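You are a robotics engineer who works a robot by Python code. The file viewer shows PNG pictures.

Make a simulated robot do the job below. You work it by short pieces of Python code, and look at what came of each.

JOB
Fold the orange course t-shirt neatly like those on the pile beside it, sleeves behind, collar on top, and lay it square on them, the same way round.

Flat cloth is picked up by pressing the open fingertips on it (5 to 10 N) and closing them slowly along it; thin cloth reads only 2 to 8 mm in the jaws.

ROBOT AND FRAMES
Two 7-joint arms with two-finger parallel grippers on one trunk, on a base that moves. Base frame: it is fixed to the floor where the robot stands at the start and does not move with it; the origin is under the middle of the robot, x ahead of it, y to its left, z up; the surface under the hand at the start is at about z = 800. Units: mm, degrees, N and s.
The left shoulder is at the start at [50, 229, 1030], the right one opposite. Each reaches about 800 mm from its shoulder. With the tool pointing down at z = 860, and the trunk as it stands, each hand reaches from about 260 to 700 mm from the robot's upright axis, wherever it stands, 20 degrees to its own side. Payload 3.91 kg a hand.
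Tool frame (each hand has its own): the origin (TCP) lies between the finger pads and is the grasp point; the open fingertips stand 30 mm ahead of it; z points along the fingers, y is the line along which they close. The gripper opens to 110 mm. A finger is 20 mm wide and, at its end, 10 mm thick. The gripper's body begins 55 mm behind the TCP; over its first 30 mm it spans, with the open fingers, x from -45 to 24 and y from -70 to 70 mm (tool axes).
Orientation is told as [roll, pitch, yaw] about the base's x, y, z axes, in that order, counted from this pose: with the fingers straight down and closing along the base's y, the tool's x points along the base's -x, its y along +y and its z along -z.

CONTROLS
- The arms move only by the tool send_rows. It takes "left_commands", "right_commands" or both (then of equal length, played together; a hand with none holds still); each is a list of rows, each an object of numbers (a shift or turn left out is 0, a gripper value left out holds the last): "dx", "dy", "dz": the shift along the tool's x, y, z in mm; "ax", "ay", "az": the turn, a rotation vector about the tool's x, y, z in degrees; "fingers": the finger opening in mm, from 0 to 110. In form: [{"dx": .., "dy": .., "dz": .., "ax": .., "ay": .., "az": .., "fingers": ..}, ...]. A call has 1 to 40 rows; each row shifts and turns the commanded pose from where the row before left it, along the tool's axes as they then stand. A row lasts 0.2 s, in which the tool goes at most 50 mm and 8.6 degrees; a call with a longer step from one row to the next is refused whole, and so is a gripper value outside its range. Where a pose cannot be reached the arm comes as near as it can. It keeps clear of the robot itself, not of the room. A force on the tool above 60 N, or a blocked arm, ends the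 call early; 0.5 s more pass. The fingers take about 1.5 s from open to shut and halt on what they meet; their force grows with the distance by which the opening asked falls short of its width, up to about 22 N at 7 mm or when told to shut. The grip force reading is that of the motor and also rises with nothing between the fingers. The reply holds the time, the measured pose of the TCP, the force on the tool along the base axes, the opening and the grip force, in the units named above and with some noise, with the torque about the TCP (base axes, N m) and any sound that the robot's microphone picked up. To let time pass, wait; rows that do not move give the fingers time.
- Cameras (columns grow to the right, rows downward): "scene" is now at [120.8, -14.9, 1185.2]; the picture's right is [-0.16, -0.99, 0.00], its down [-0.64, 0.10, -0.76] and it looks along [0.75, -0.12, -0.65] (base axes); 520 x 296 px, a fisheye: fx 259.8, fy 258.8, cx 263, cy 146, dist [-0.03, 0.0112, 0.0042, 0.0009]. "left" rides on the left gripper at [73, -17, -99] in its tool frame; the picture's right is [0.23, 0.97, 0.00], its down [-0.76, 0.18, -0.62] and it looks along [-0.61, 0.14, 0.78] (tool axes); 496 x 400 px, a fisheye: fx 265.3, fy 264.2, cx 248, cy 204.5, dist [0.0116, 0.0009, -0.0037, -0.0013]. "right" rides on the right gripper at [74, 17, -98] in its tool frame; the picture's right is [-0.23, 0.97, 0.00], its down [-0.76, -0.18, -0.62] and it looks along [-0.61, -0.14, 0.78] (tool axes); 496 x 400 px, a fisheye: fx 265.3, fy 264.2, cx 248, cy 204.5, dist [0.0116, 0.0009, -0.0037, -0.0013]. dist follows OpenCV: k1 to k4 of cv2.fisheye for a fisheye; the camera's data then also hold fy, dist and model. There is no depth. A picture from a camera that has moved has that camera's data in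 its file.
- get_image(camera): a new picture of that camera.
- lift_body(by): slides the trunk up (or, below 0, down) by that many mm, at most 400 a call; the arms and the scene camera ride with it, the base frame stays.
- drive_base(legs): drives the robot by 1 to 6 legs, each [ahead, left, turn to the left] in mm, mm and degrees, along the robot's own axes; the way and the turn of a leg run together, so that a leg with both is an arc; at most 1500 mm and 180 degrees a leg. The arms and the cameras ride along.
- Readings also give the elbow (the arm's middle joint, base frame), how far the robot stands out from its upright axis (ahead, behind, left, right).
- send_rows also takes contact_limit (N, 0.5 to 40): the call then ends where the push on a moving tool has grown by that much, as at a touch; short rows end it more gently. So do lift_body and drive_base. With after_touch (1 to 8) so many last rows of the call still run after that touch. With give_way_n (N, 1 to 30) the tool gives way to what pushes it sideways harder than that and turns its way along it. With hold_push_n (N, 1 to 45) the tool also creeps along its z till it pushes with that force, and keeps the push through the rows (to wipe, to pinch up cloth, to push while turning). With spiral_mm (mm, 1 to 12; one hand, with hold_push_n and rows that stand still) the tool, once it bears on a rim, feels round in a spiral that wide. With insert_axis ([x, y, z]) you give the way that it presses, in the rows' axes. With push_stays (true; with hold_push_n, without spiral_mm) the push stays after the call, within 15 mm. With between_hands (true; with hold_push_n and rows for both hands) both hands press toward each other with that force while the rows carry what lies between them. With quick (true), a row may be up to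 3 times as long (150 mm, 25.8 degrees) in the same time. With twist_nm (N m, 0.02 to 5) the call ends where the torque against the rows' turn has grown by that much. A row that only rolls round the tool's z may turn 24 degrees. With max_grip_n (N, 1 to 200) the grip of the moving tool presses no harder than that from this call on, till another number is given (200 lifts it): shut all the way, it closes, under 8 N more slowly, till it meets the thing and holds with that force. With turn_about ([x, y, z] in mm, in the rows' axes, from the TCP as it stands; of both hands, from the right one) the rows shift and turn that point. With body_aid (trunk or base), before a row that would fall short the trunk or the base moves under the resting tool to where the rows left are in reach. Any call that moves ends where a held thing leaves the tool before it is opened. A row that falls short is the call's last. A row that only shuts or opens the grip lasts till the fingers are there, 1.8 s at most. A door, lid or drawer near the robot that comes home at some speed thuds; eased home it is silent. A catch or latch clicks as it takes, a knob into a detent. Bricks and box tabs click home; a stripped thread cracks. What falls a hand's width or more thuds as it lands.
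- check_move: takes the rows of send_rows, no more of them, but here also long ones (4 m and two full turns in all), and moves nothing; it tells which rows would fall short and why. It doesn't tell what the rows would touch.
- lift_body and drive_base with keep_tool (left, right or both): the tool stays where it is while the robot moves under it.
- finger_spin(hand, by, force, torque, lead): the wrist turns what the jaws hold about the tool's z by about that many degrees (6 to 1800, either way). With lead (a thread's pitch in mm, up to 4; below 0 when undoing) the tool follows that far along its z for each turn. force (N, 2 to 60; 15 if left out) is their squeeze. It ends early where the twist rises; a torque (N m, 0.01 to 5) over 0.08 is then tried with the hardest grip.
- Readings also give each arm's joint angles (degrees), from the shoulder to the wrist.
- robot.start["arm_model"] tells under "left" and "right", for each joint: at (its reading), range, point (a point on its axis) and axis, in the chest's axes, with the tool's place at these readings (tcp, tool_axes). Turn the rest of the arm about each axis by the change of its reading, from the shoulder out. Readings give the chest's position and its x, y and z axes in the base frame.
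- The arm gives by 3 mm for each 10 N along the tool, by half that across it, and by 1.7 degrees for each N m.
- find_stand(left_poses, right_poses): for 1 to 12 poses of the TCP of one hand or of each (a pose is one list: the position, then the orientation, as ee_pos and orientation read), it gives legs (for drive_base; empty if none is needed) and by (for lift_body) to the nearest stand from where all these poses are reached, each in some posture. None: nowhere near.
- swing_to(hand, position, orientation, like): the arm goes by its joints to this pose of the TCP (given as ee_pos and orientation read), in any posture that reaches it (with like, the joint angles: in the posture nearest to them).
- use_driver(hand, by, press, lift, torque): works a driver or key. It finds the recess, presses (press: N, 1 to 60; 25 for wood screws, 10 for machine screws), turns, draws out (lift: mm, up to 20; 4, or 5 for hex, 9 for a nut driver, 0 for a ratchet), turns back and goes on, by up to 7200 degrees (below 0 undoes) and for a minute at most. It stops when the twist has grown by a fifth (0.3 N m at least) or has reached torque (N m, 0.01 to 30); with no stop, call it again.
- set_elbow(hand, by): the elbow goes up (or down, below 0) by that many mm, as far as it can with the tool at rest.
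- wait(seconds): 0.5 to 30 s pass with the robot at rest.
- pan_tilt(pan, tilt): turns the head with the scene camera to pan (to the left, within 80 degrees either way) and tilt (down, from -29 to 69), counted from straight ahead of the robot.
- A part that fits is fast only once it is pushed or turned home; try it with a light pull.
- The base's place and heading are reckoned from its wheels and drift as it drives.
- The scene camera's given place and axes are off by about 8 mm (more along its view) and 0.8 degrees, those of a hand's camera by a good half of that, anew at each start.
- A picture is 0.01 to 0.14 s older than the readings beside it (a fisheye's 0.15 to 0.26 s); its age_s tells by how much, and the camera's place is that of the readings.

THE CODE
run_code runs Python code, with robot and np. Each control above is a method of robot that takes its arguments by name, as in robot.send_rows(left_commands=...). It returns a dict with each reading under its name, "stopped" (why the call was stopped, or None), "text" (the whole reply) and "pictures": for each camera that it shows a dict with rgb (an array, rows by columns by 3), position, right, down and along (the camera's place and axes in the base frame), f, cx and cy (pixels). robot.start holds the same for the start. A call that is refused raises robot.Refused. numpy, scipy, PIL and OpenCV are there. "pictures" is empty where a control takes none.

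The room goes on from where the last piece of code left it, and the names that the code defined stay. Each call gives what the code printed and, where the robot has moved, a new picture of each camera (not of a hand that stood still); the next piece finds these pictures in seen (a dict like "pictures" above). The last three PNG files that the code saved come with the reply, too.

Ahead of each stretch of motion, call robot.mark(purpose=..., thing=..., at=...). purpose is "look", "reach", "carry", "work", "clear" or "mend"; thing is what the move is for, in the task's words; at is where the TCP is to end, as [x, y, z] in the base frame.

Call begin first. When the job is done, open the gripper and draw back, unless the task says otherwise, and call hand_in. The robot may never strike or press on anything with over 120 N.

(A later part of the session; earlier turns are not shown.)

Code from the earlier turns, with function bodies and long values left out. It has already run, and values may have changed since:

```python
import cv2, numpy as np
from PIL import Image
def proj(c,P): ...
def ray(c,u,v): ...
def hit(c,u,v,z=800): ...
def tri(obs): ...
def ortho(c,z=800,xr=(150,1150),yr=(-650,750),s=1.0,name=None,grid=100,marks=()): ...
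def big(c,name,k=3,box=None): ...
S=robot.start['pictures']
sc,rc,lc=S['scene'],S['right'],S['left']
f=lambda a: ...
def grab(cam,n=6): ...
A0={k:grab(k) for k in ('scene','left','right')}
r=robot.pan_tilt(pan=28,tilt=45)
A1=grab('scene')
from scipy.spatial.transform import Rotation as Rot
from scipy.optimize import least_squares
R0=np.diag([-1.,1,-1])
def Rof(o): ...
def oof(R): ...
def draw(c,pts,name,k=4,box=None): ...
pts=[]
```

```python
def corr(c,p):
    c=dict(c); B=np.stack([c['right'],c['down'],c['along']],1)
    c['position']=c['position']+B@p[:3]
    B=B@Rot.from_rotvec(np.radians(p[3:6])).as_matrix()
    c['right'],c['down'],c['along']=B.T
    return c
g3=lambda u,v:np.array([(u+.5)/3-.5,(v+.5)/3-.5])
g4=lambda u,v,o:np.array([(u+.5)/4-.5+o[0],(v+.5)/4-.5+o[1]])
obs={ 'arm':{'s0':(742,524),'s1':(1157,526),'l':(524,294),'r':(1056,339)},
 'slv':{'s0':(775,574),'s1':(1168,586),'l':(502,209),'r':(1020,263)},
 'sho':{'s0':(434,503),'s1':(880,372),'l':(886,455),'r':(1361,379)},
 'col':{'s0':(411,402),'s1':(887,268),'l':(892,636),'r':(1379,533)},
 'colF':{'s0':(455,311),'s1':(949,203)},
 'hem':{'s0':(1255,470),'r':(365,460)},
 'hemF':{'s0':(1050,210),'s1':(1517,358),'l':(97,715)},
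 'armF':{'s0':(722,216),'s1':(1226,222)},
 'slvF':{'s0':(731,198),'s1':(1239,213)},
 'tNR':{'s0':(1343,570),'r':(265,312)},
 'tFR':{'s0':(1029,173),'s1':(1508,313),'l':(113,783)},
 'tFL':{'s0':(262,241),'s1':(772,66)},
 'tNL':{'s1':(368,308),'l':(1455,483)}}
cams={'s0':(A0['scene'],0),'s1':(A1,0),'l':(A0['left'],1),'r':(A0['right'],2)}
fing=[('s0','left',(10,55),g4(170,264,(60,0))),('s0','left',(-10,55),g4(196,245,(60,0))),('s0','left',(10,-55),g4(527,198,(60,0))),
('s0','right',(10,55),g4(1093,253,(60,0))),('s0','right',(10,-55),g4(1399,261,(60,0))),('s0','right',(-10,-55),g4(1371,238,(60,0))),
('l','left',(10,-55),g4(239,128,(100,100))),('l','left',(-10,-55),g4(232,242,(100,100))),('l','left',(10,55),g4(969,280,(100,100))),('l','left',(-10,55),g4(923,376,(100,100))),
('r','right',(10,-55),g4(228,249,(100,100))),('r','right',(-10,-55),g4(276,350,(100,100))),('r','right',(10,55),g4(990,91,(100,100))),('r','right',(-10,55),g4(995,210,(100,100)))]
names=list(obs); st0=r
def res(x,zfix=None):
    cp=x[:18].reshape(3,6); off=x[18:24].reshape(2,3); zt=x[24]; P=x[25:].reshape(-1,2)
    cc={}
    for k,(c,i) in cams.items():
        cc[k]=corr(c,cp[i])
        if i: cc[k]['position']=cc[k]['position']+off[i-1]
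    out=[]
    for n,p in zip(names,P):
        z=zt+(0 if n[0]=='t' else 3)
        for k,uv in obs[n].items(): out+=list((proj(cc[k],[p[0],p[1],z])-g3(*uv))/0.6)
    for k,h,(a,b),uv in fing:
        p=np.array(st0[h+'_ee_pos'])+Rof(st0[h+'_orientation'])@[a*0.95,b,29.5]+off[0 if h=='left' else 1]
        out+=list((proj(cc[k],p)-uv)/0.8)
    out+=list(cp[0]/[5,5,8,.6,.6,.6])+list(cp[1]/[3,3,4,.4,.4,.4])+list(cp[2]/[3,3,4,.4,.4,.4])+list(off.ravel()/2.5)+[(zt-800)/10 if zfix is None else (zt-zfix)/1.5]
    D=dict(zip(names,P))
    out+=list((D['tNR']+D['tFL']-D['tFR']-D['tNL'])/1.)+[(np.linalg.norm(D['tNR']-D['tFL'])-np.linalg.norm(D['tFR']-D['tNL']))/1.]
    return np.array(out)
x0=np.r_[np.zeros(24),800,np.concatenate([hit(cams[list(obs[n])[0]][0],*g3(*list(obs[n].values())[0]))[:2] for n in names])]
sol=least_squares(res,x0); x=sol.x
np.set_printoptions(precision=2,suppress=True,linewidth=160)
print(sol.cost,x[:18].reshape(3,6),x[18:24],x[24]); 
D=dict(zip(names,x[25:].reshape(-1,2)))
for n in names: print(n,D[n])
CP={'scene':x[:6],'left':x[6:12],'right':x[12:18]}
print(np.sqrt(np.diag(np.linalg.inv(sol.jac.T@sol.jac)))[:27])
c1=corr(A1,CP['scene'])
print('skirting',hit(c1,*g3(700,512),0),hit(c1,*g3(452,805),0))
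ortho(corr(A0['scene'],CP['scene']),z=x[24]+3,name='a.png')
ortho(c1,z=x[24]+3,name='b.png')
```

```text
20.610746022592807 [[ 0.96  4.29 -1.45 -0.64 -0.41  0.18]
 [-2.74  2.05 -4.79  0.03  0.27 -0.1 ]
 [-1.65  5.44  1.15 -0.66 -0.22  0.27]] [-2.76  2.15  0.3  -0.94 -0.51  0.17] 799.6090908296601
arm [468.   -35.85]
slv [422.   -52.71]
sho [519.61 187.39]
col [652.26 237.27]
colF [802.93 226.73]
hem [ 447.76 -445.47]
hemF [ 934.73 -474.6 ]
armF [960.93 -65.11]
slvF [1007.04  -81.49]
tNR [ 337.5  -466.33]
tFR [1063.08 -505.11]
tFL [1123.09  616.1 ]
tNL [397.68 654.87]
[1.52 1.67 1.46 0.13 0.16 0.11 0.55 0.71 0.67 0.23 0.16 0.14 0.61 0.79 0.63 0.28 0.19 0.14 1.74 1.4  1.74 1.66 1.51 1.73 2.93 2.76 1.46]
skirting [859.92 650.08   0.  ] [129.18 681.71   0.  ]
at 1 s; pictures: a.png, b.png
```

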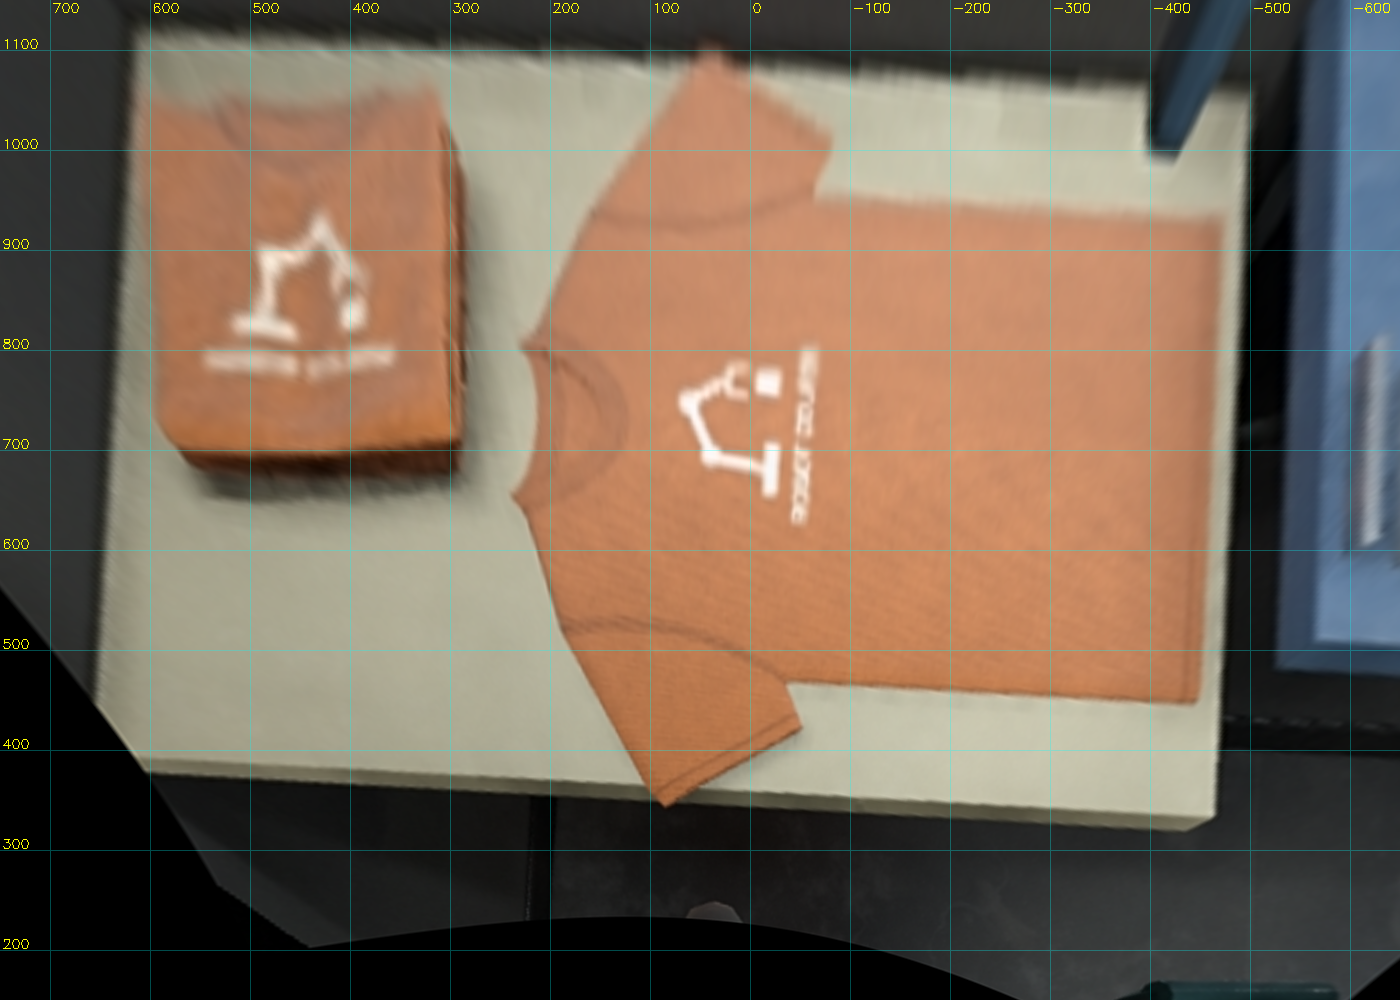

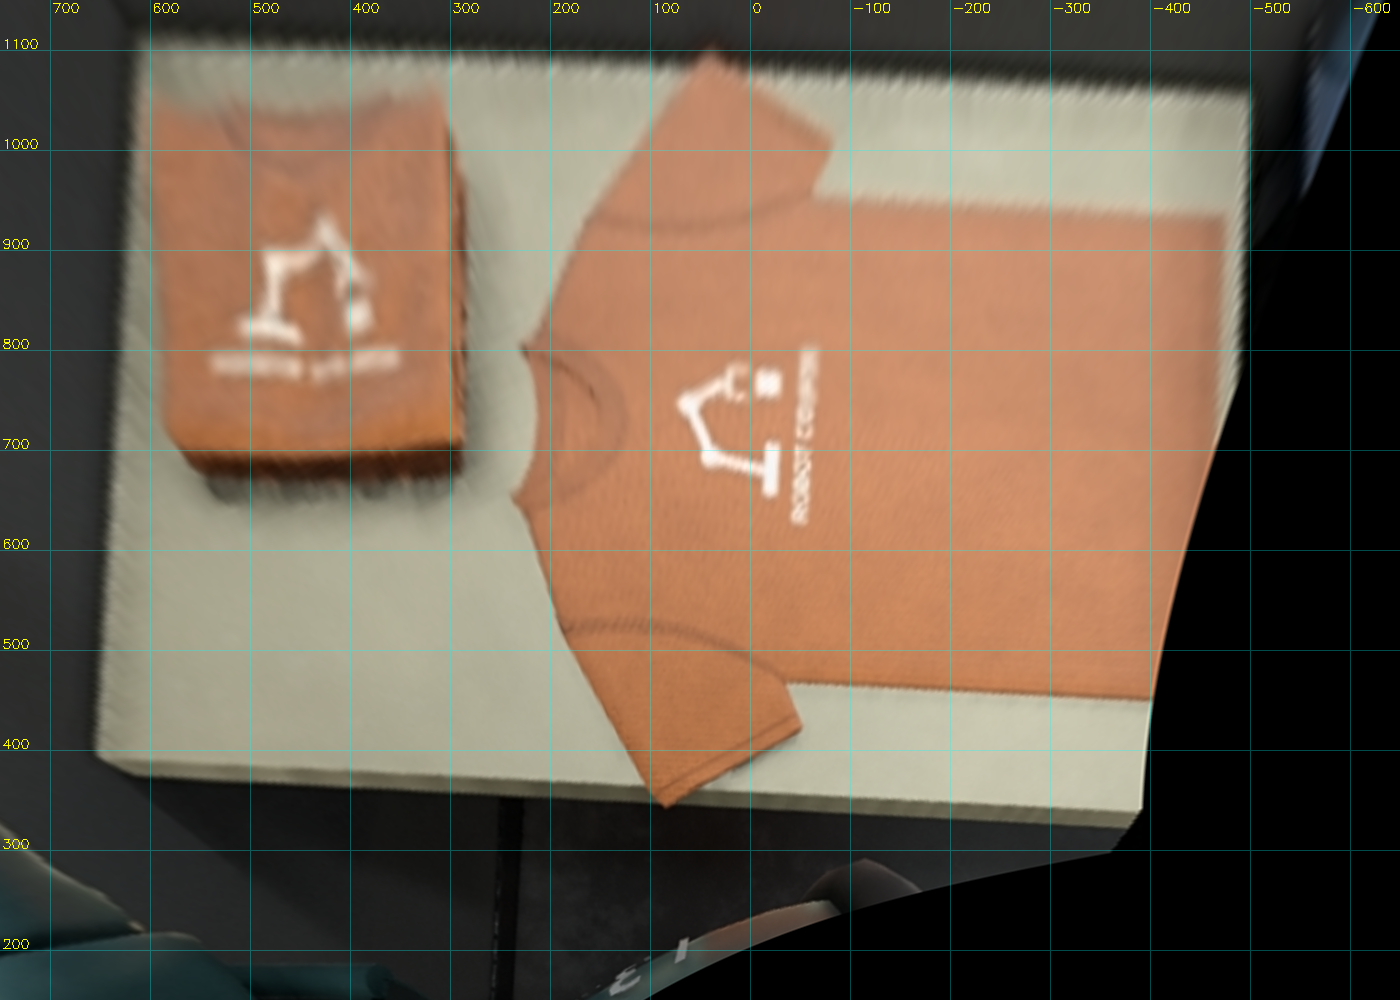

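```python
from scipy.spatial.transform import Slerp
from scipy.interpolate import CubicSpline, PchipInterpolator
TA=np.radians(-3.07); TO=np.array([337.5,-466.3,800.]); TU=np.array([np.cos(TA),np.sin(TA),0]); TV=np.array([-np.sin(TA),np.cos(TA),0]); TZ=np.array([0,0,1.])
def W(u,v,h=0): return TO+u*TU+v*TV+h*TZ
def UV(p): d=np.array(p,float)-TO; return np.array([d@TU,d@TV,d[2]])
def Rt(yaw,tilt=0,az=0):
    # yaw about the tool axis (table frame), then the fingers are tilted toward table direction az
    ax=Rot.from_euler('z',az,degrees=True).apply(-TV)
    return Rot.from_rotvec(np.radians(tilt)*ax).as_matrix()@Rof([0,0,yaw+np.degrees(TA)])
def tipP(p,R): return np.array(p)-R[:,2]*30   # TCP for a fingertip position
last=r
def pose(h,rr=None):
    rr=rr or last
    return np.array(rr[h+'_ee_pos'],float),Rof(rr[h+'_orientation'])
def torows(start,poses,fingers=None):
    p,R=start; rows=[]
    for i,(q,Q) in enumerate(poses):
        d=R.T@(q-p); a=np.degrees(Rot.from_matrix(R.T@Q).as_rotvec())
        row=dict(dx=float(d[0]),dy=float(d[1]),dz=float(d[2]),ax=float(a[0]),ay=float(a[1]),az=float(a[2]))
        if fingers is not None and fingers[i] is not None: row['fingers']=float(fingers[i])
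        rows.append(row); p,R=q,Q
    return rows
def ease(n,a=0.25):
    t=(np.arange(n)+.5)/n; v=np.minimum(1,np.minimum(t,1-t)/a) if a>0 else np.ones(n)
    v=np.sin(v*np.pi/2); return np.cumsum(v)/v.sum()
def path(keys,n,ts=None,a=0.25):
    P=np.array([k[0] for k in keys]); 
    if ts is None:
        d=np.linalg.norm(np.diff(P,axis=0),axis=1)+1e-3; ts=np.r_[0,np.cumsum(d)]/d.sum()
    sp=PchipInterpolator(ts,P) if len(keys)>2 else (lambda s:P[0]+(P[1]-P[0])*s)
    sl=Slerp(ts,Rot.from_matrix([k[1] for k in keys]))
    return [(np.array(sp(s)),sl(min(max(s,0),1)).as_matrix()) for s in ease(n,a)]
def ortT(c,h=3,ur=(-100,800),vr=(-100,1200),s=1.0,name=None,grid=100,marks=()):
    us=np.arange(ur[1],ur[0],-1/s); vs=np.arange(vr[1],vr[0],-1/s)
    U,V=np.meshgrid(us,vs,indexing='ij')
    uv=proj(c,TO+U[...,None]*TU+V[...,None]*TV+h*TZ).astype(np.float32)
    im=np.ascontiguousarray(cv2.remap(c['rgb'],uv[...,0],uv[...,1],cv2.INTER_CUBIC))
    if grid:
        ov=im.copy()
        for x in range(int(np.ceil(ur[0]/grid))*grid,int(ur[1])+1,grid):
            q=int((ur[1]-x)*s); cv2.line(ov,(0,q),(im.shape[1],q),(0,255,255),1)
            for I in (im,ov): cv2.putText(I,str(x),(2,q-2),0,0.45,(255,255,0),1)
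        for y in range(int(np.ceil(vr[0]/grid))*grid,int(vr[1])+1,grid):
            q=int((vr[1]-y)*s); cv2.line(ov,(q,0),(q,im.shape[0]),(0,255,255),1)
            for I in (im,ov): cv2.putText(I,str(y),(q+2,12),0,0.45,(255,255,0),1)
        im=cv2.addWeighted(im,0.7,ov,0.3,0)
    for m in marks: cv2.circle(im,(int((vr[1]-m[1])*s),int((ur[1]-m[0])*s)),4,(0,0,255),1)
    if name: Image.fromarray(im).save(name)
    return im
def G(cam,n=4): return corr(grab(cam,n),CP[cam])
for n in names: print(n,UV([*D[n],800]))
ortT(corr(A0['left'],CP['left']),ur=(-50,400),vr=(350,800),s=2,name='a.png',grid=50,marks=[(216.5,665)])
ortT(c1,h=31,ur=(200,720),vr=(680,1130),s=2,name='b.png',grid=50)
for h,yaw,v in (('left',-90,665),('left',90,665),('right',90,48),('right',-90,48)):
    R=Rt(yaw); R2=Rt(yaw,45)
    keys=[(tipP(W(216,v,60),R),R),(tipP(W(216,v,0),R),R),(tipP(W(200,v,280),Rt(yaw,30)),Rt(yaw,30)),(tipP(W(40,v,570),R2),R2),(tipP(W(340,v,273),R2),R2),(tipP(W(70,v,15),R2),R2)]
    try: print(h,yaw,robot.check_move(**{h+'_commands':torows(pose(h),keys)})['text'])
    except Exception as e: print(e)
```

```text
arm [107.26 436.82   0.  ]
slv [ 62.23 417.52   0.  ]
sho [146.84 662.5    0.  ]
col [276.63 719.42   0.  ]
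colF [427.64 716.96   0.  ]
hem [108.98  26.7    0.  ]
hemF [596.82  23.69   0.  ]
armF [601.05 434.     0.  ]
slvF [647.97 420.12   0.  ]
tNR [ 0.   -0.03  0.  ]
tFR [726.62   0.11   0.  ]
tFL [ 726.49 1122.92    0.  ]
tNL [   0.05 1122.78    0.  ]
left -90 left hand would fall short: row 1, 2, 3, 4, 5, 6 (row 1: joint 6, 7 at its end (1 is at the shoulder); short by 149.0 mm and 44.0 degrees; another posture of the arm reaches the last pose; with body_aid the robot looks for a place from which the rows are in reach)
left 90 every row is in reach
right 90 right hand would fall short: row 1, 2, 3, 4, 5, 6 (row 1: joint 6, 7 at its end (1 is at the shoulder); short by 215.0 mm and 49.0 degrees; another posture of the arm reaches the last pose; with body_aid the robot looks for a place from which the rows are in reach)
right -90 every row is in reach
at 1 s; pictures: scene, a.png, b.png
```

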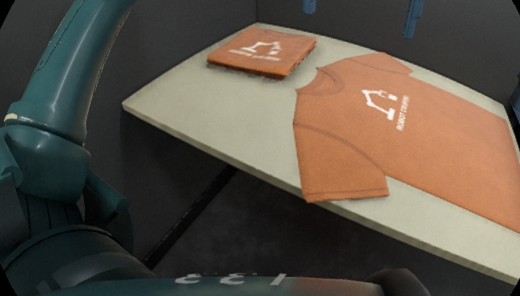

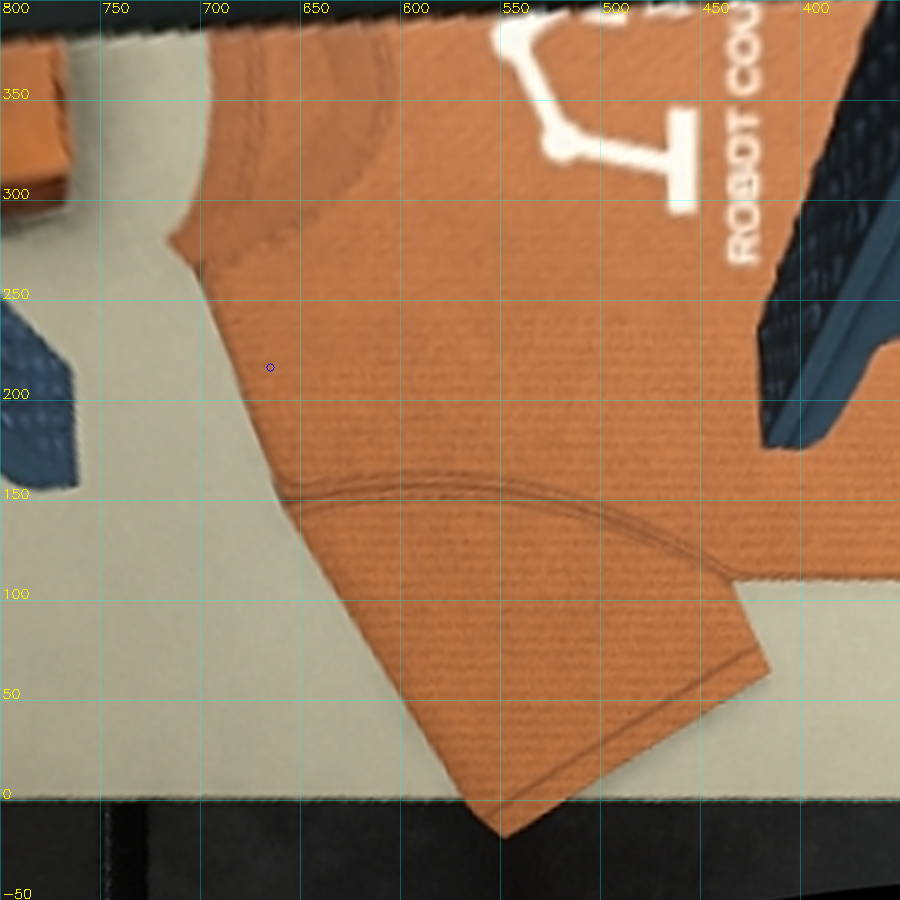

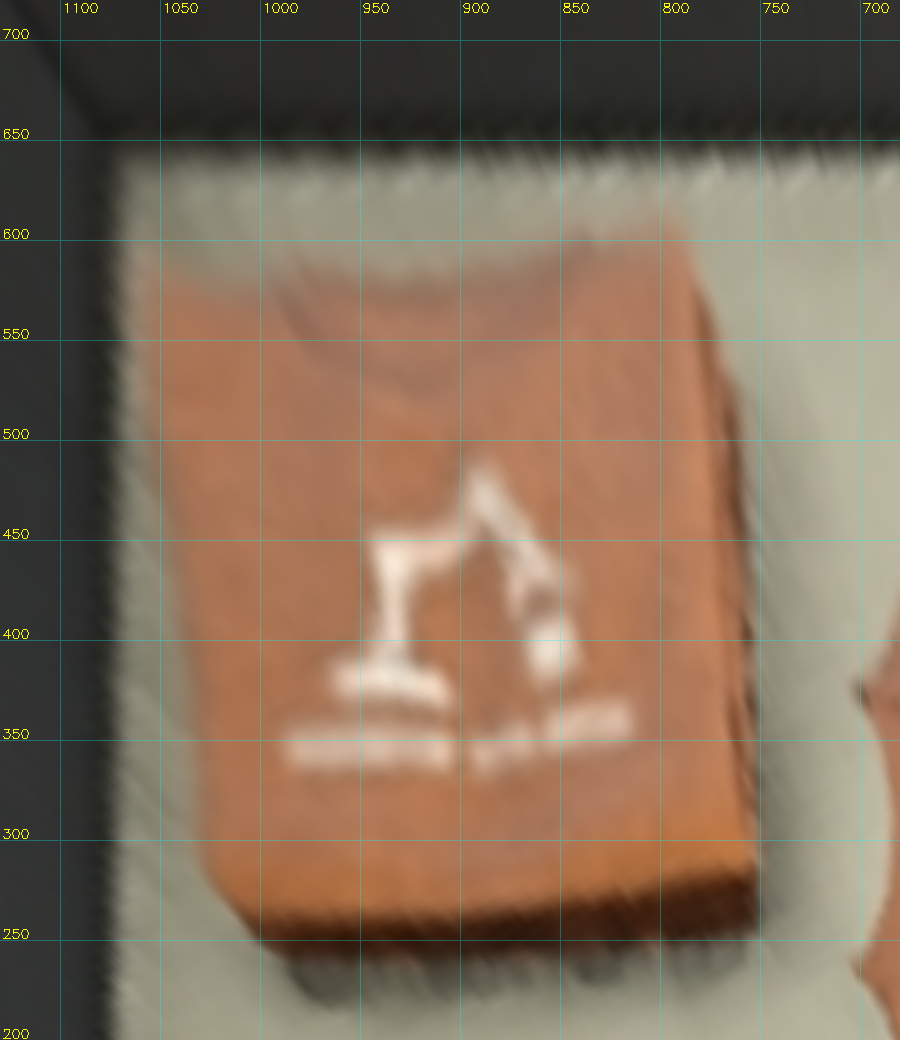

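```python
def show(r):
    print('t',r['t'],'stopped',r['stopped'])
    for h in ('left','right'):
        p,R=pose(h,r)
        print(h,'tip uvh',UV(p+30*R[:,2]),'ori',r[h+'_orientation'],'F',r[h+'_force'],'w',r[h+'_grip_width'],'gf',r[h+'_grip_force'],'J',r[h+'_joint angles'],'elb',r[h+'_elbow'])
    print('base',r['robot x, y, heading'],'out',r['stands out'],'chest',r['chest position'])
    extra=[l for l in r['text'].split('\n') if not l.startswith(('left_','right_','t:','trunk','robot x','stands','chest','head'))]
    if extra: print(extra)
def go(L=None,Rr=None,fl=None,fr=None,check=True,**kw):
    global last
    a={}
    if L is not None: a['left_commands']=torows(pose('left'),L,fl)
    if Rr is not None: a['right_commands']=torows(pose('right'),Rr,fr)
    if check:
        t=robot.check_move(**a)['text']
        if 'every row is in reach' not in t or 'fall short' in t: print('NOT SENT:',t); return None
    last=robot.send_rows(**a,**kw); show(last); return last
last=robot.pan_tilt(pan=-10,tilt=45)
RL=Rt(90); RR=Rt(-90)
pL=tipP(W(218,663,35),RL); pR=tipP(W(218,44,35),RR)
robot.mark(purpose='reach',thing='the orange t-shirt, at shoulder and hem on the near fold line',at=list(pL))
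n=18
L=path([pose('left'),(pL+[-25,-15,90],Rt(75)),(pL,RL)],n,ts=[0,.72,1])
Rr=path([pose('right'),(pR+[-25,30,90],Rt(-75)),(pR,RR)],n,ts=[0,.72,1])
fo=list(np.linspace(108,56,n))
go(L,Rr,fo,fo)
```

```text
t 6.7 stopped None
left tip uvh [218.03 663.33  34.9 ] ori [0.1, 0.2, 86.9] F [-0.3, 0.9, -0.7] w 55.9 gf 0.1 J [103.6, 23.9, -112.2, 62.1, -70.8, 81.7, -58.8] elb [334.9, 337.9, 1092.0]
right tip uvh [218.63  43.47  34.7 ] ori [-0.1, 0.0, -93.1] F [0.4, 2.3, 0.1] w 55.9 gf 0.1 J [106.1, 49.4, -115.8, 59.8, -74.2, 83.9, -79.7] elb [258.8, -453.0, 1082.0]
base [-0.7, -0.3, -0.0] out [650.0, 300.0, 410.0, 520.0] chest [0.1, 0.1, 1030.5]
["left joints allow a turn about the tool's z of: [110.0, -240.0]", "right joints allow a turn about the tool's z of: [250.0, -90.0]"]
at 7 s; pictures: scene, right, left
```

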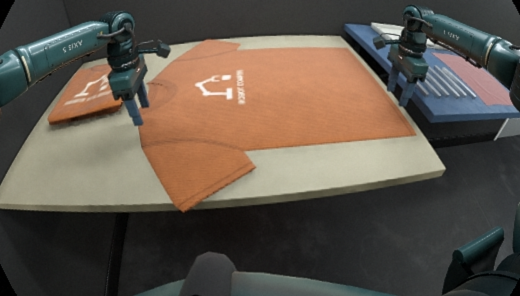

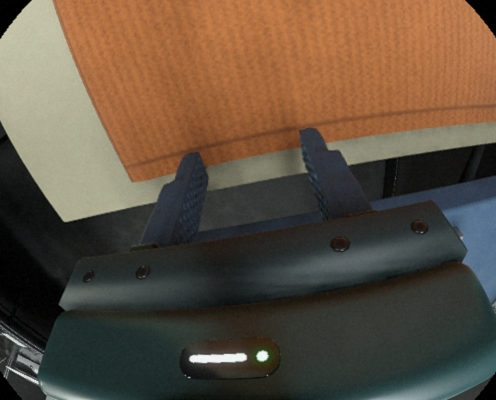

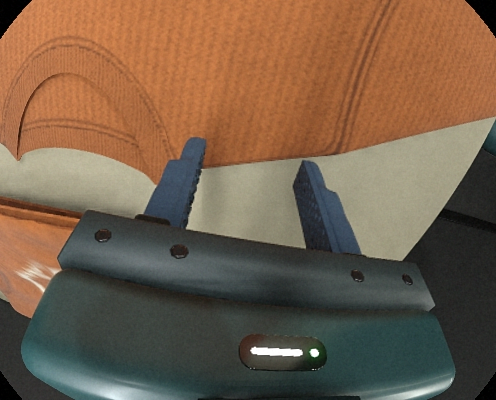

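```python
B={k:G(k) for k in ('scene','left','right')}
a=ortT(B['left'],ur=(50,500),vr=(550,850),s=2,grid=50,marks=[(190,663),(246,663)])
b=ortT(B['right'],ur=(-20,430),vr=(-50,250),s=2,grid=50,marks=[(190,44),(246,44)])
Image.fromarray(np.hstack([a,b])).save('a.png')
big(B['left'],'b.png',3)
big(B['scene'],'c.png',3)
```

```text
at 7 s; pictures: a.png, b.png, c.png
```

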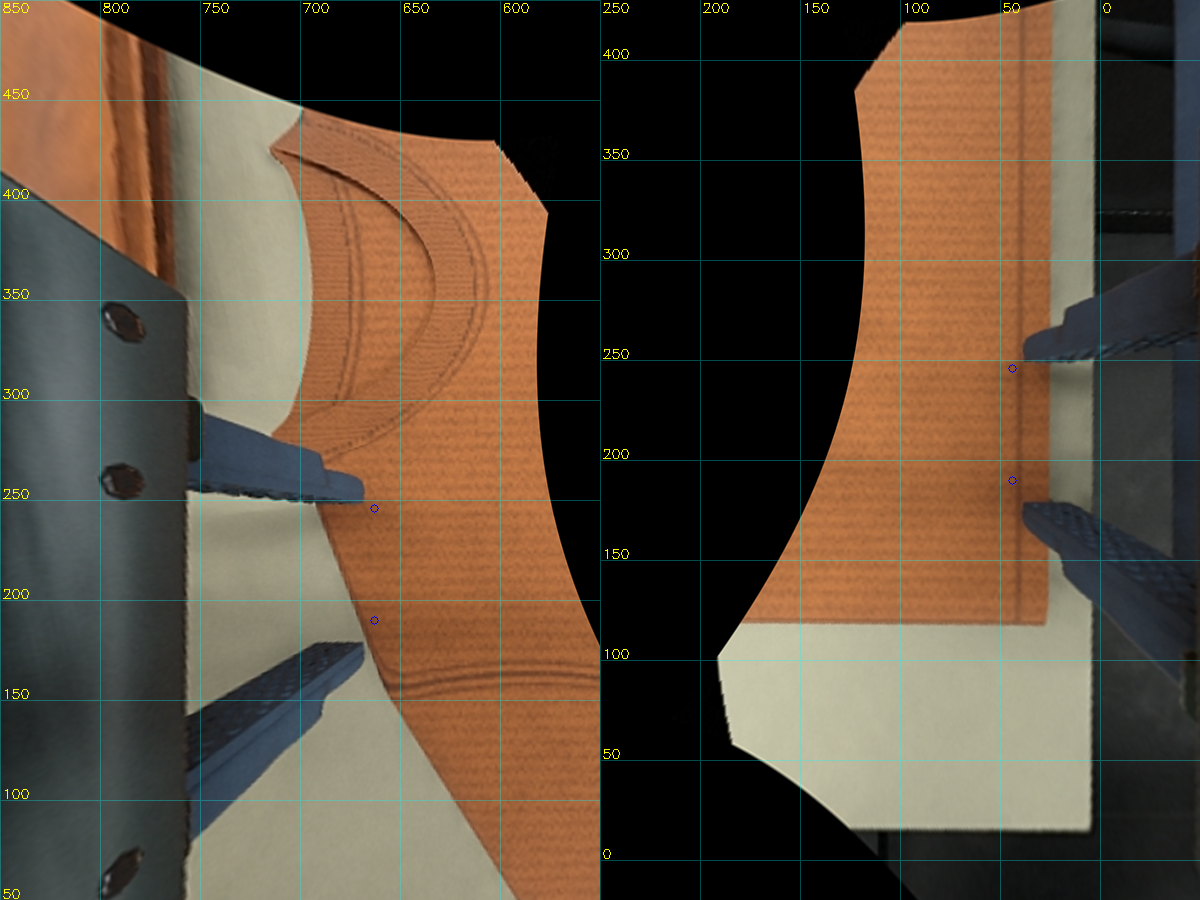

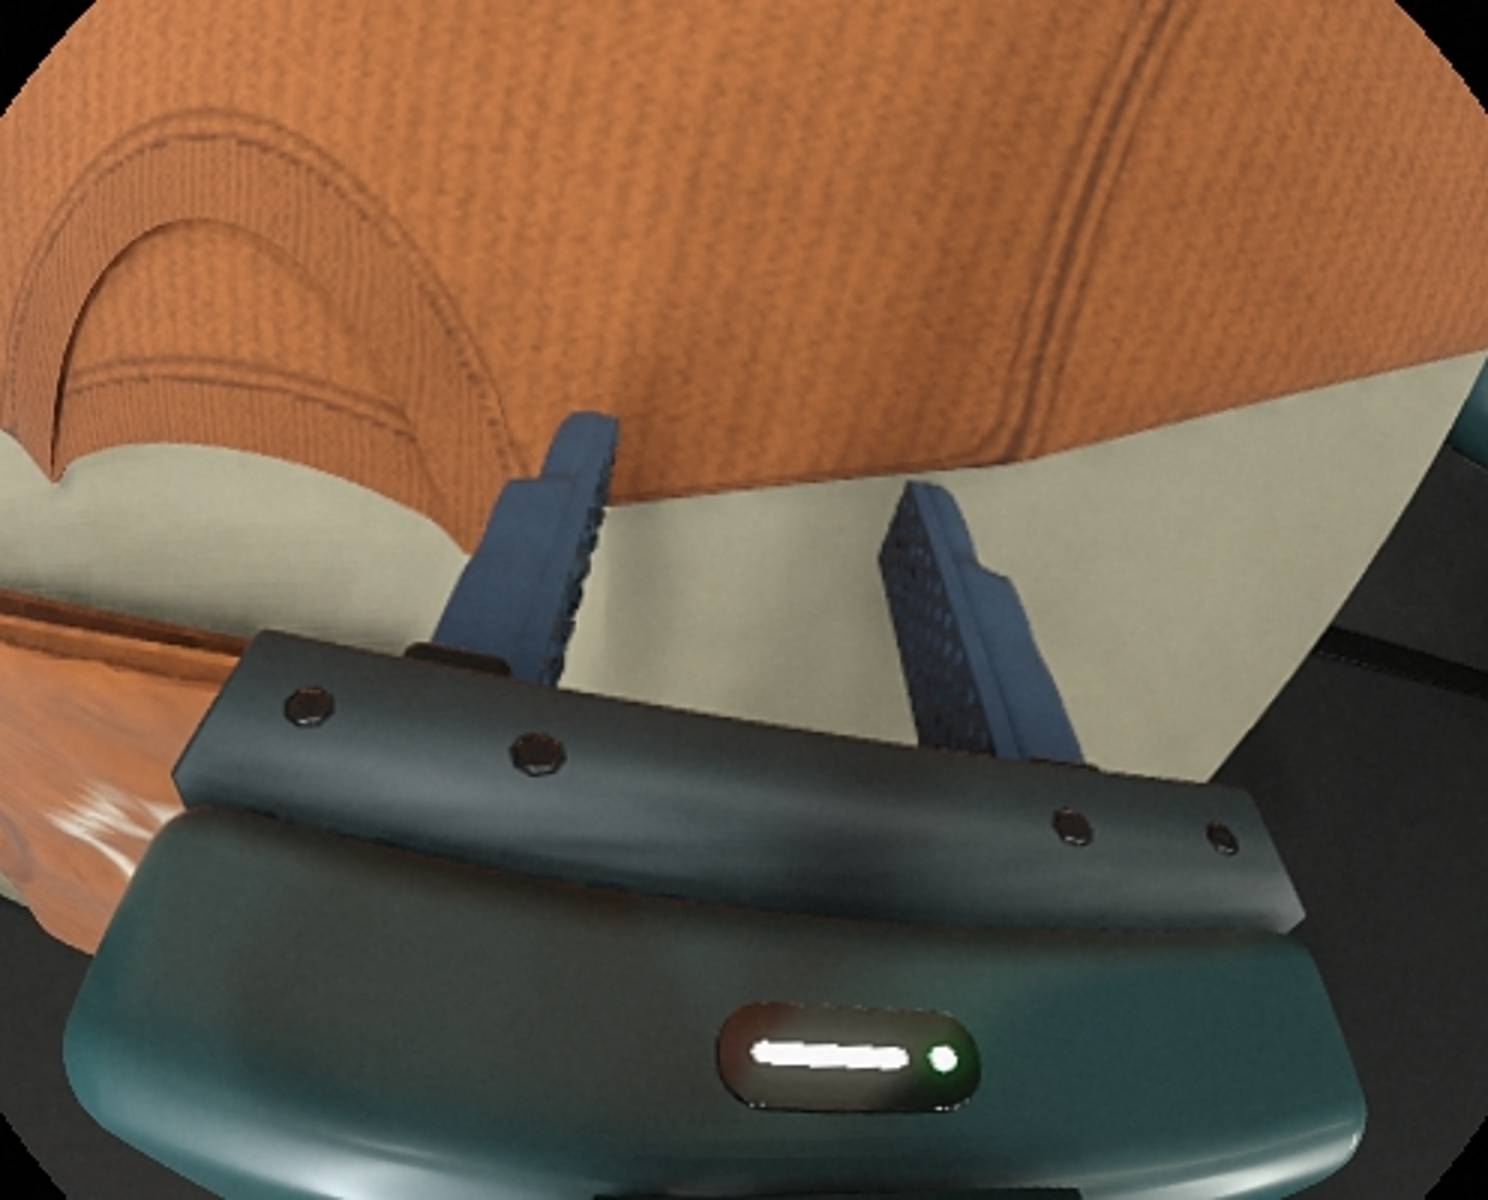

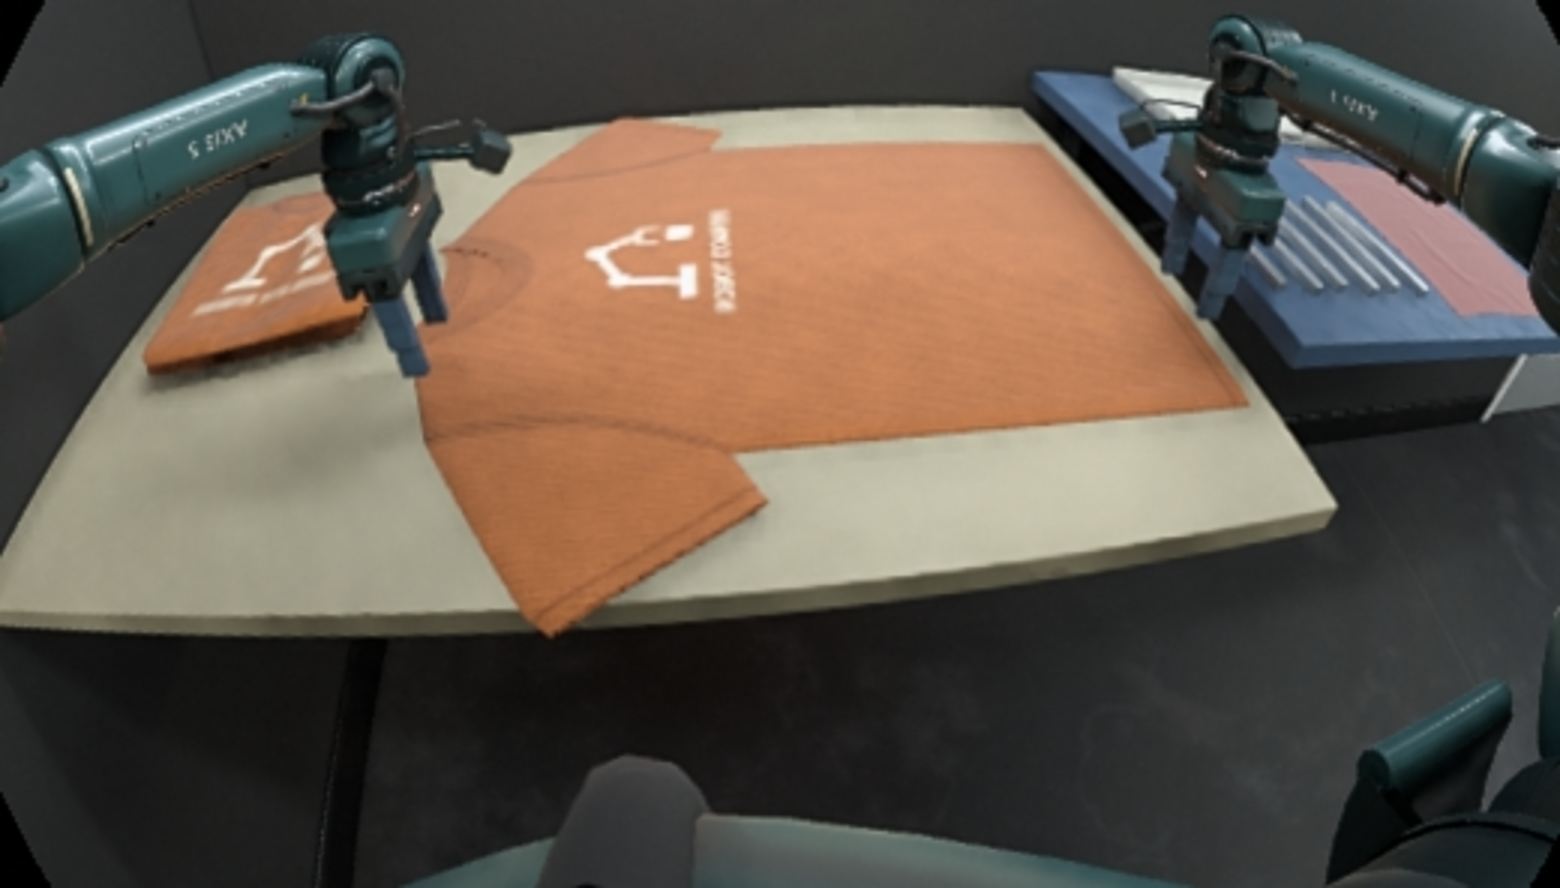

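```python
pL=tipP(W(218,664,10),RL); pR=tipP(W(218,41,10),RR)
robot.mark(purpose='reach',thing='the orange t-shirt, at shoulder and hem on the near fold line',at=list(tipP(W(218,664,0),RL)))
go(path([pose('left'),(pL,RL)],4),path([pose('right'),(pR,RR)],4),contact_limit=5)
z=[dict(dz=0.)]*8
last=robot.send_rows(left_commands=z,right_commands=z,hold_push_n=8); show(last)
```

```text
t 8.2 stopped None
left tip uvh [217.6  663.11   9.8 ] ori [0.0, -0.2, 86.8] F [0.3, 0.0, 0.0] w 55.9 gf 0.0 J [101.4, 23.8, -112.8, 62.6, -72.3, 79.2, -58.2] elb [337.0, 337.0, 1081.2]
right tip uvh [217.36  41.1   10.7 ] ori [-0.1, 0.0, -93.1] F [0.3, 0.1, 0.0] w 55.9 gf 0.0 J [103.5, 49.9, -115.9, 60.2, -74.7, 81.2, -79.8] elb [260.0, -454.1, 1072.0]
base [-0.7, -0.3, -0.0] out [650.0, 300.0, 410.0, 520.0] chest [0.0, -0.0, 1030.5]
["left joints allow a turn about the tool's z of: [110.0, -240.0]", "right joints allow a turn about the tool's z of: [250.0, -90.0]"]
t 10.0 stopped None
left tip uvh [217.71 663.06  -0.9 ] ori [-0.2, -0.1, 86.9] F [0.2, 0.2, 8.4] w 55.9 gf 0.0 J [100.2, 23.7, -112.9, 62.3, -72.9, 78.0, -58.2] elb [338.0, 336.9, 1074.1]
right tip uvh [217.22  40.84   0.1 ] ori [0.0, -0.1, -93.1] F [0.3, -0.9, 8.3] w 55.9 gf 0.1 J [102.0, 49.7, -115.7, 59.8, -74.9, 79.9, -79.9] elb [261.1, -454.0, 1066.9]
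base [-0.7, -0.3, -0.0] out [650.0, 300.0, 410.0, 520.0] chest [-1.2, 0.3, 1030.7]
["left joints allow a turn about the tool's z of: [110.0, -240.0]", "right joints allow a turn about the tool's z of: [250.0, -90.0]"]
at 10 s; pictures: scene, right, left
```

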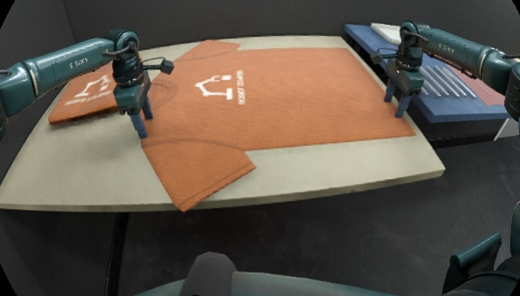

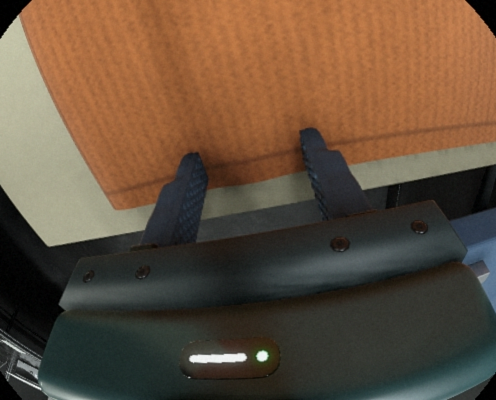

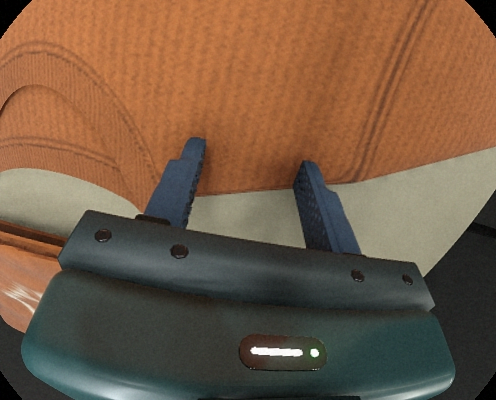

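```python
B2={k:G(k) for k in ('left','right')}
robot.mark(purpose='work',thing='pinch up the orange t-shirt at shoulder and hem',at=list(pose('left')[0]))
z=[dict(fingers=float(w)) for w in np.linspace(52,0,14)]+[dict(fingers=0.)]*2
last=robot.send_rows(left_commands=z,right_commands=z,hold_push_n=8); show(last)
big(G('left'),'a.png',3,box=(100,50,400,280)); big(G('right'),'b.png',3,box=(100,50,400,280))
```

```text
t 16.2 stopped None
left tip uvh [218.22 662.82  -0.8 ] ori [-0.6, 0.2, 86.6] F [-0.6, -1.0, 8.4] w 4.2 gf 22.1 J [100.2, 24.1, -112.7, 62.8, -73.1, 77.6, -58.2] elb [337.0, 338.9, 1074.0]
right tip uvh [218.08  41.78   0.1 ] ori [0.4, -0.1, -93.2] F [1.8, 0.5, 7.3] w 3.6 gf 22.1 J [102.0, 49.9, -115.5, 60.2, -75.2, 79.7, -79.5] elb [261.0, -453.9, 1066.0]
base [-0.7, -0.3, -0.0] out [650.0, 300.0, 410.0, 520.0] chest [-1.2, 0.3, 1030.6]
["left joints allow a turn about the tool's z of: [110.0, -240.0]", "right joints allow a turn about the tool's z of: [250.0, -90.0]"]
at 16 s; pictures: scene, right, left, a.png, b.png
```

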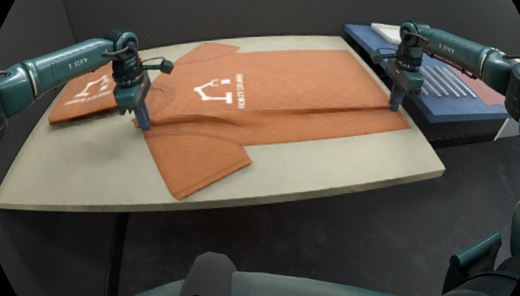

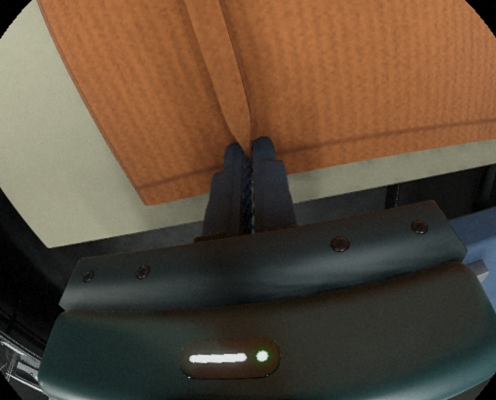

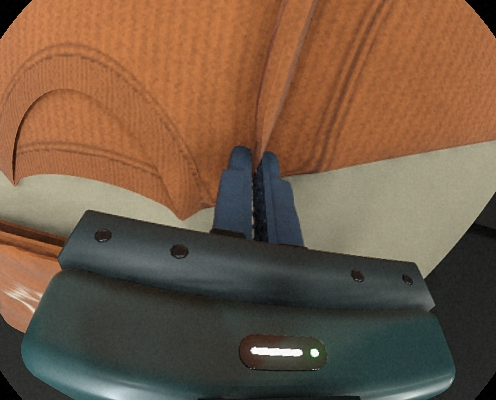

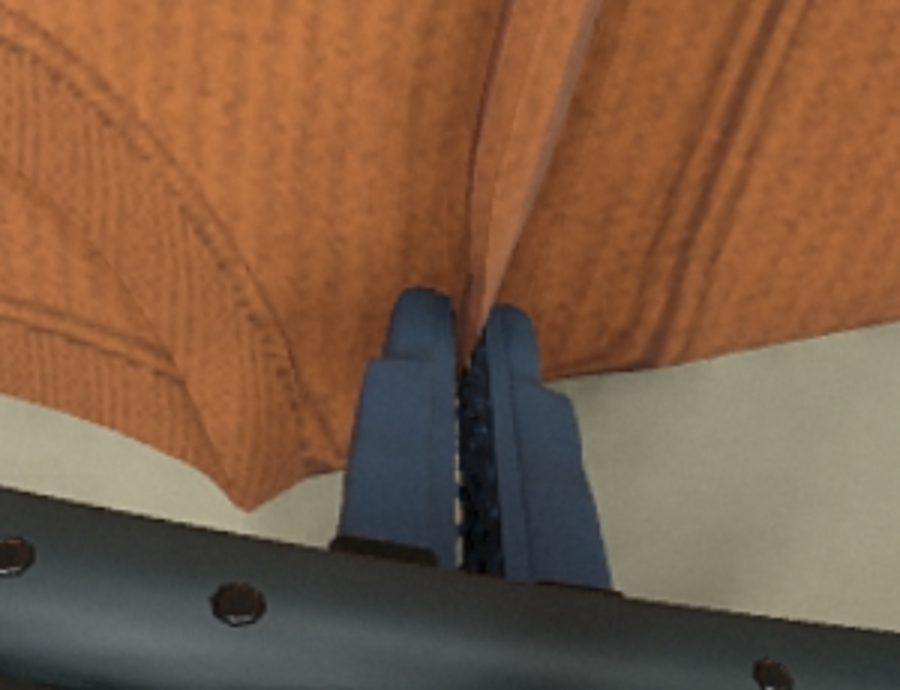

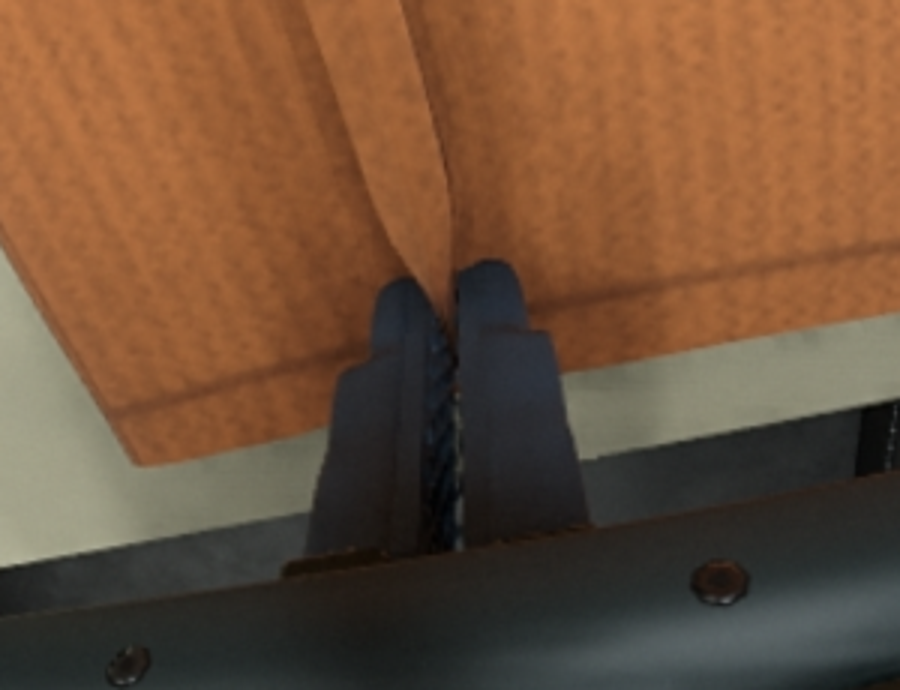

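```python
vL,vR=664.,40.
def both(keys,n,ts=None,a=0.25,dv=0):
    # keys: (u,h,tilt) of the fingertips
    L=path([pose('left')]+[(tipP(W(u,vL+dv,h),Rt(90,t)),Rt(90,t)) for u,h,t in keys],n,ts,a)
    R=path([pose('right')]+[(tipP(W(u,vR+dv,h),Rt(-90,t)),Rt(-90,t)) for u,h,t in keys],n,ts,a)
    return L,R
robot.mark(purpose='work',thing='lift the orange t-shirt by its near fold line',at=list(W(215,vL,330)))
go(*both([(218,60,0),(215,300,12)],16))
big(G('scene'),'a.png',3)
```

```text
t 19.8 stopped None
left tip uvh [216.95 662.78 296.11] ori [-11.6, -0.2, 87.2] F [0.0, -0.7, -0.4] w 3.9 gf 22.3 J [125.4, 19.1, -104.2, 49.1, -68.8, 100.0, -63.6] elb [297.0, 312.1, 1199.0]
right tip uvh [216.06  39.78 294.62] ori [11.7, 0.1, -92.8] F [0.5, 1.1, -0.7] w 3.6 gf 22.4 J [128.7, 42.6, -108.4, 45.6, -76.6, 104.0, -85.8] elb [242.1, -425.0, 1175.9]
base [-0.7, -0.3, -0.0] out [630.0, 300.0, 380.0, 490.0] chest [-0.2, 0.0, 1029.7]
["left joints allow a turn about the tool's z of: [110.0, -240.0]", "right joints allow a turn about the tool's z of: [260.0, -80.0]"]
at 20 s; pictures: scene, right, left, a.png
```

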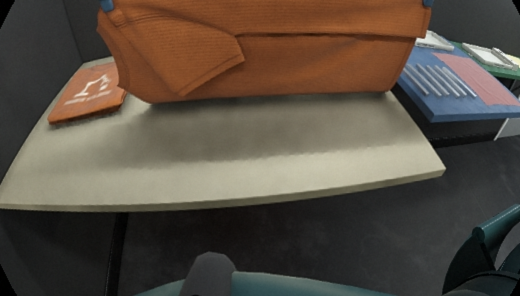

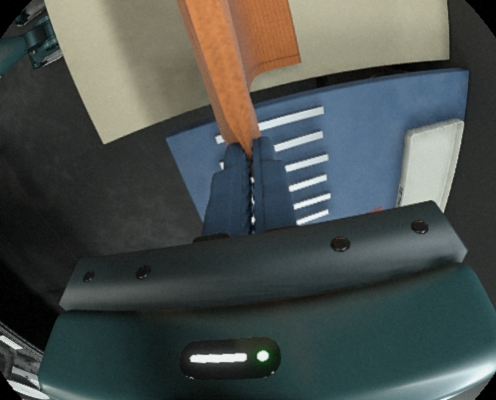

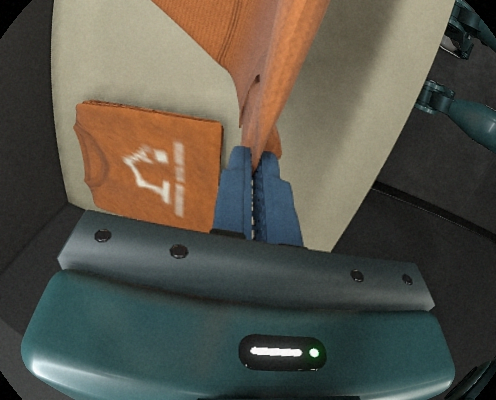

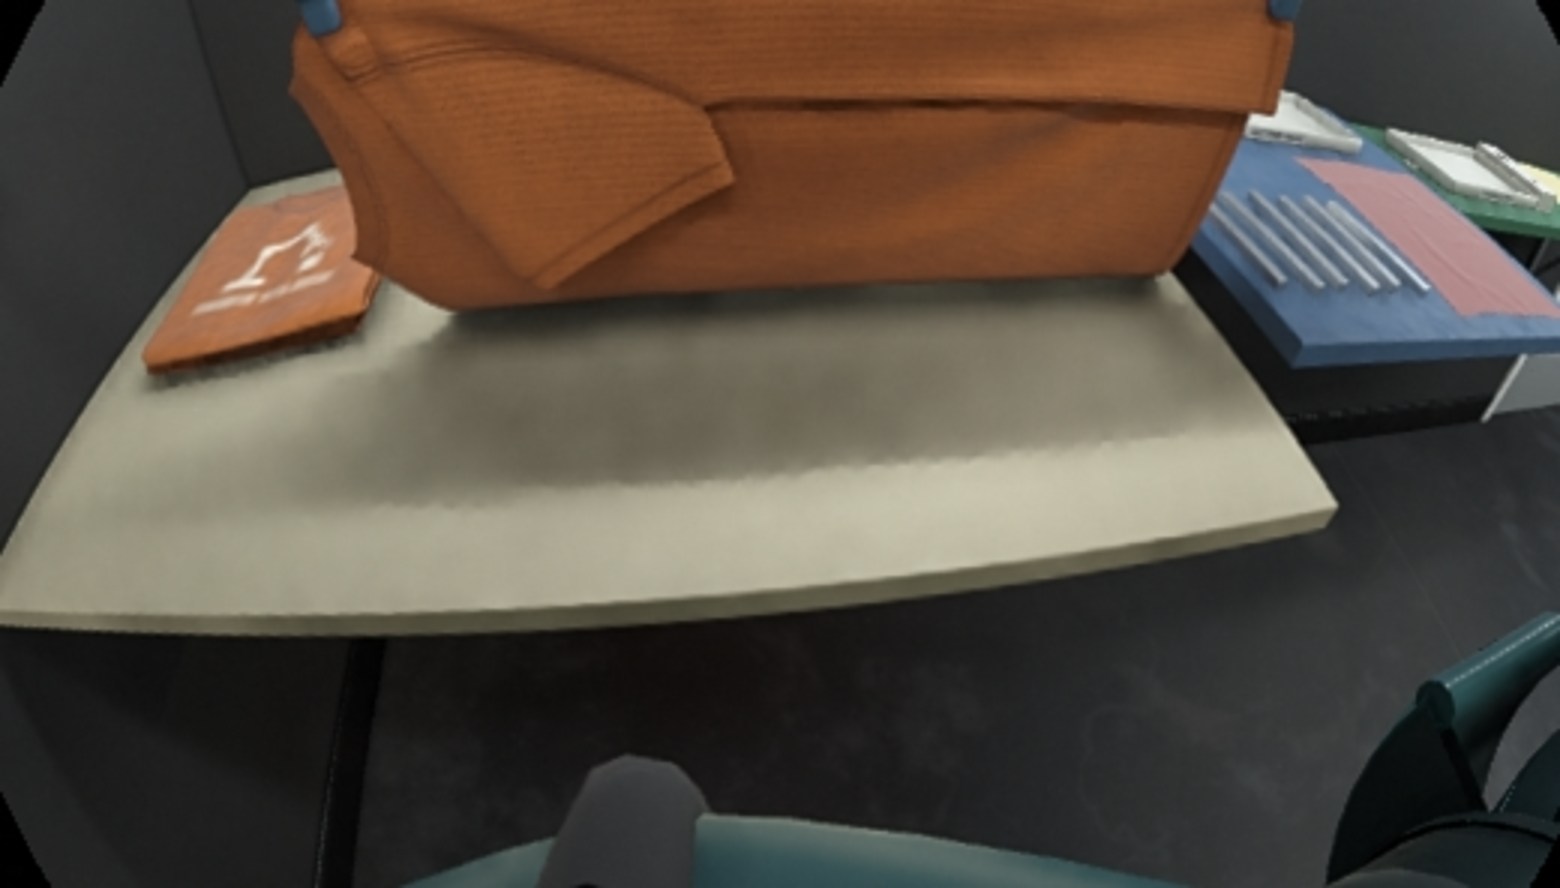

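```python
C={k:G(k,8) for k in ('scene','left','right')}
ortT(C['left'],h=28,ur=(200,720),vr=(680,1130),s=2,name='a.png',grid=50)
big(C['left'],'b.png',3); big(C['right'],'c.png',3)
```

```text
at 20 s; pictures: a.png, b.png, c.png
```

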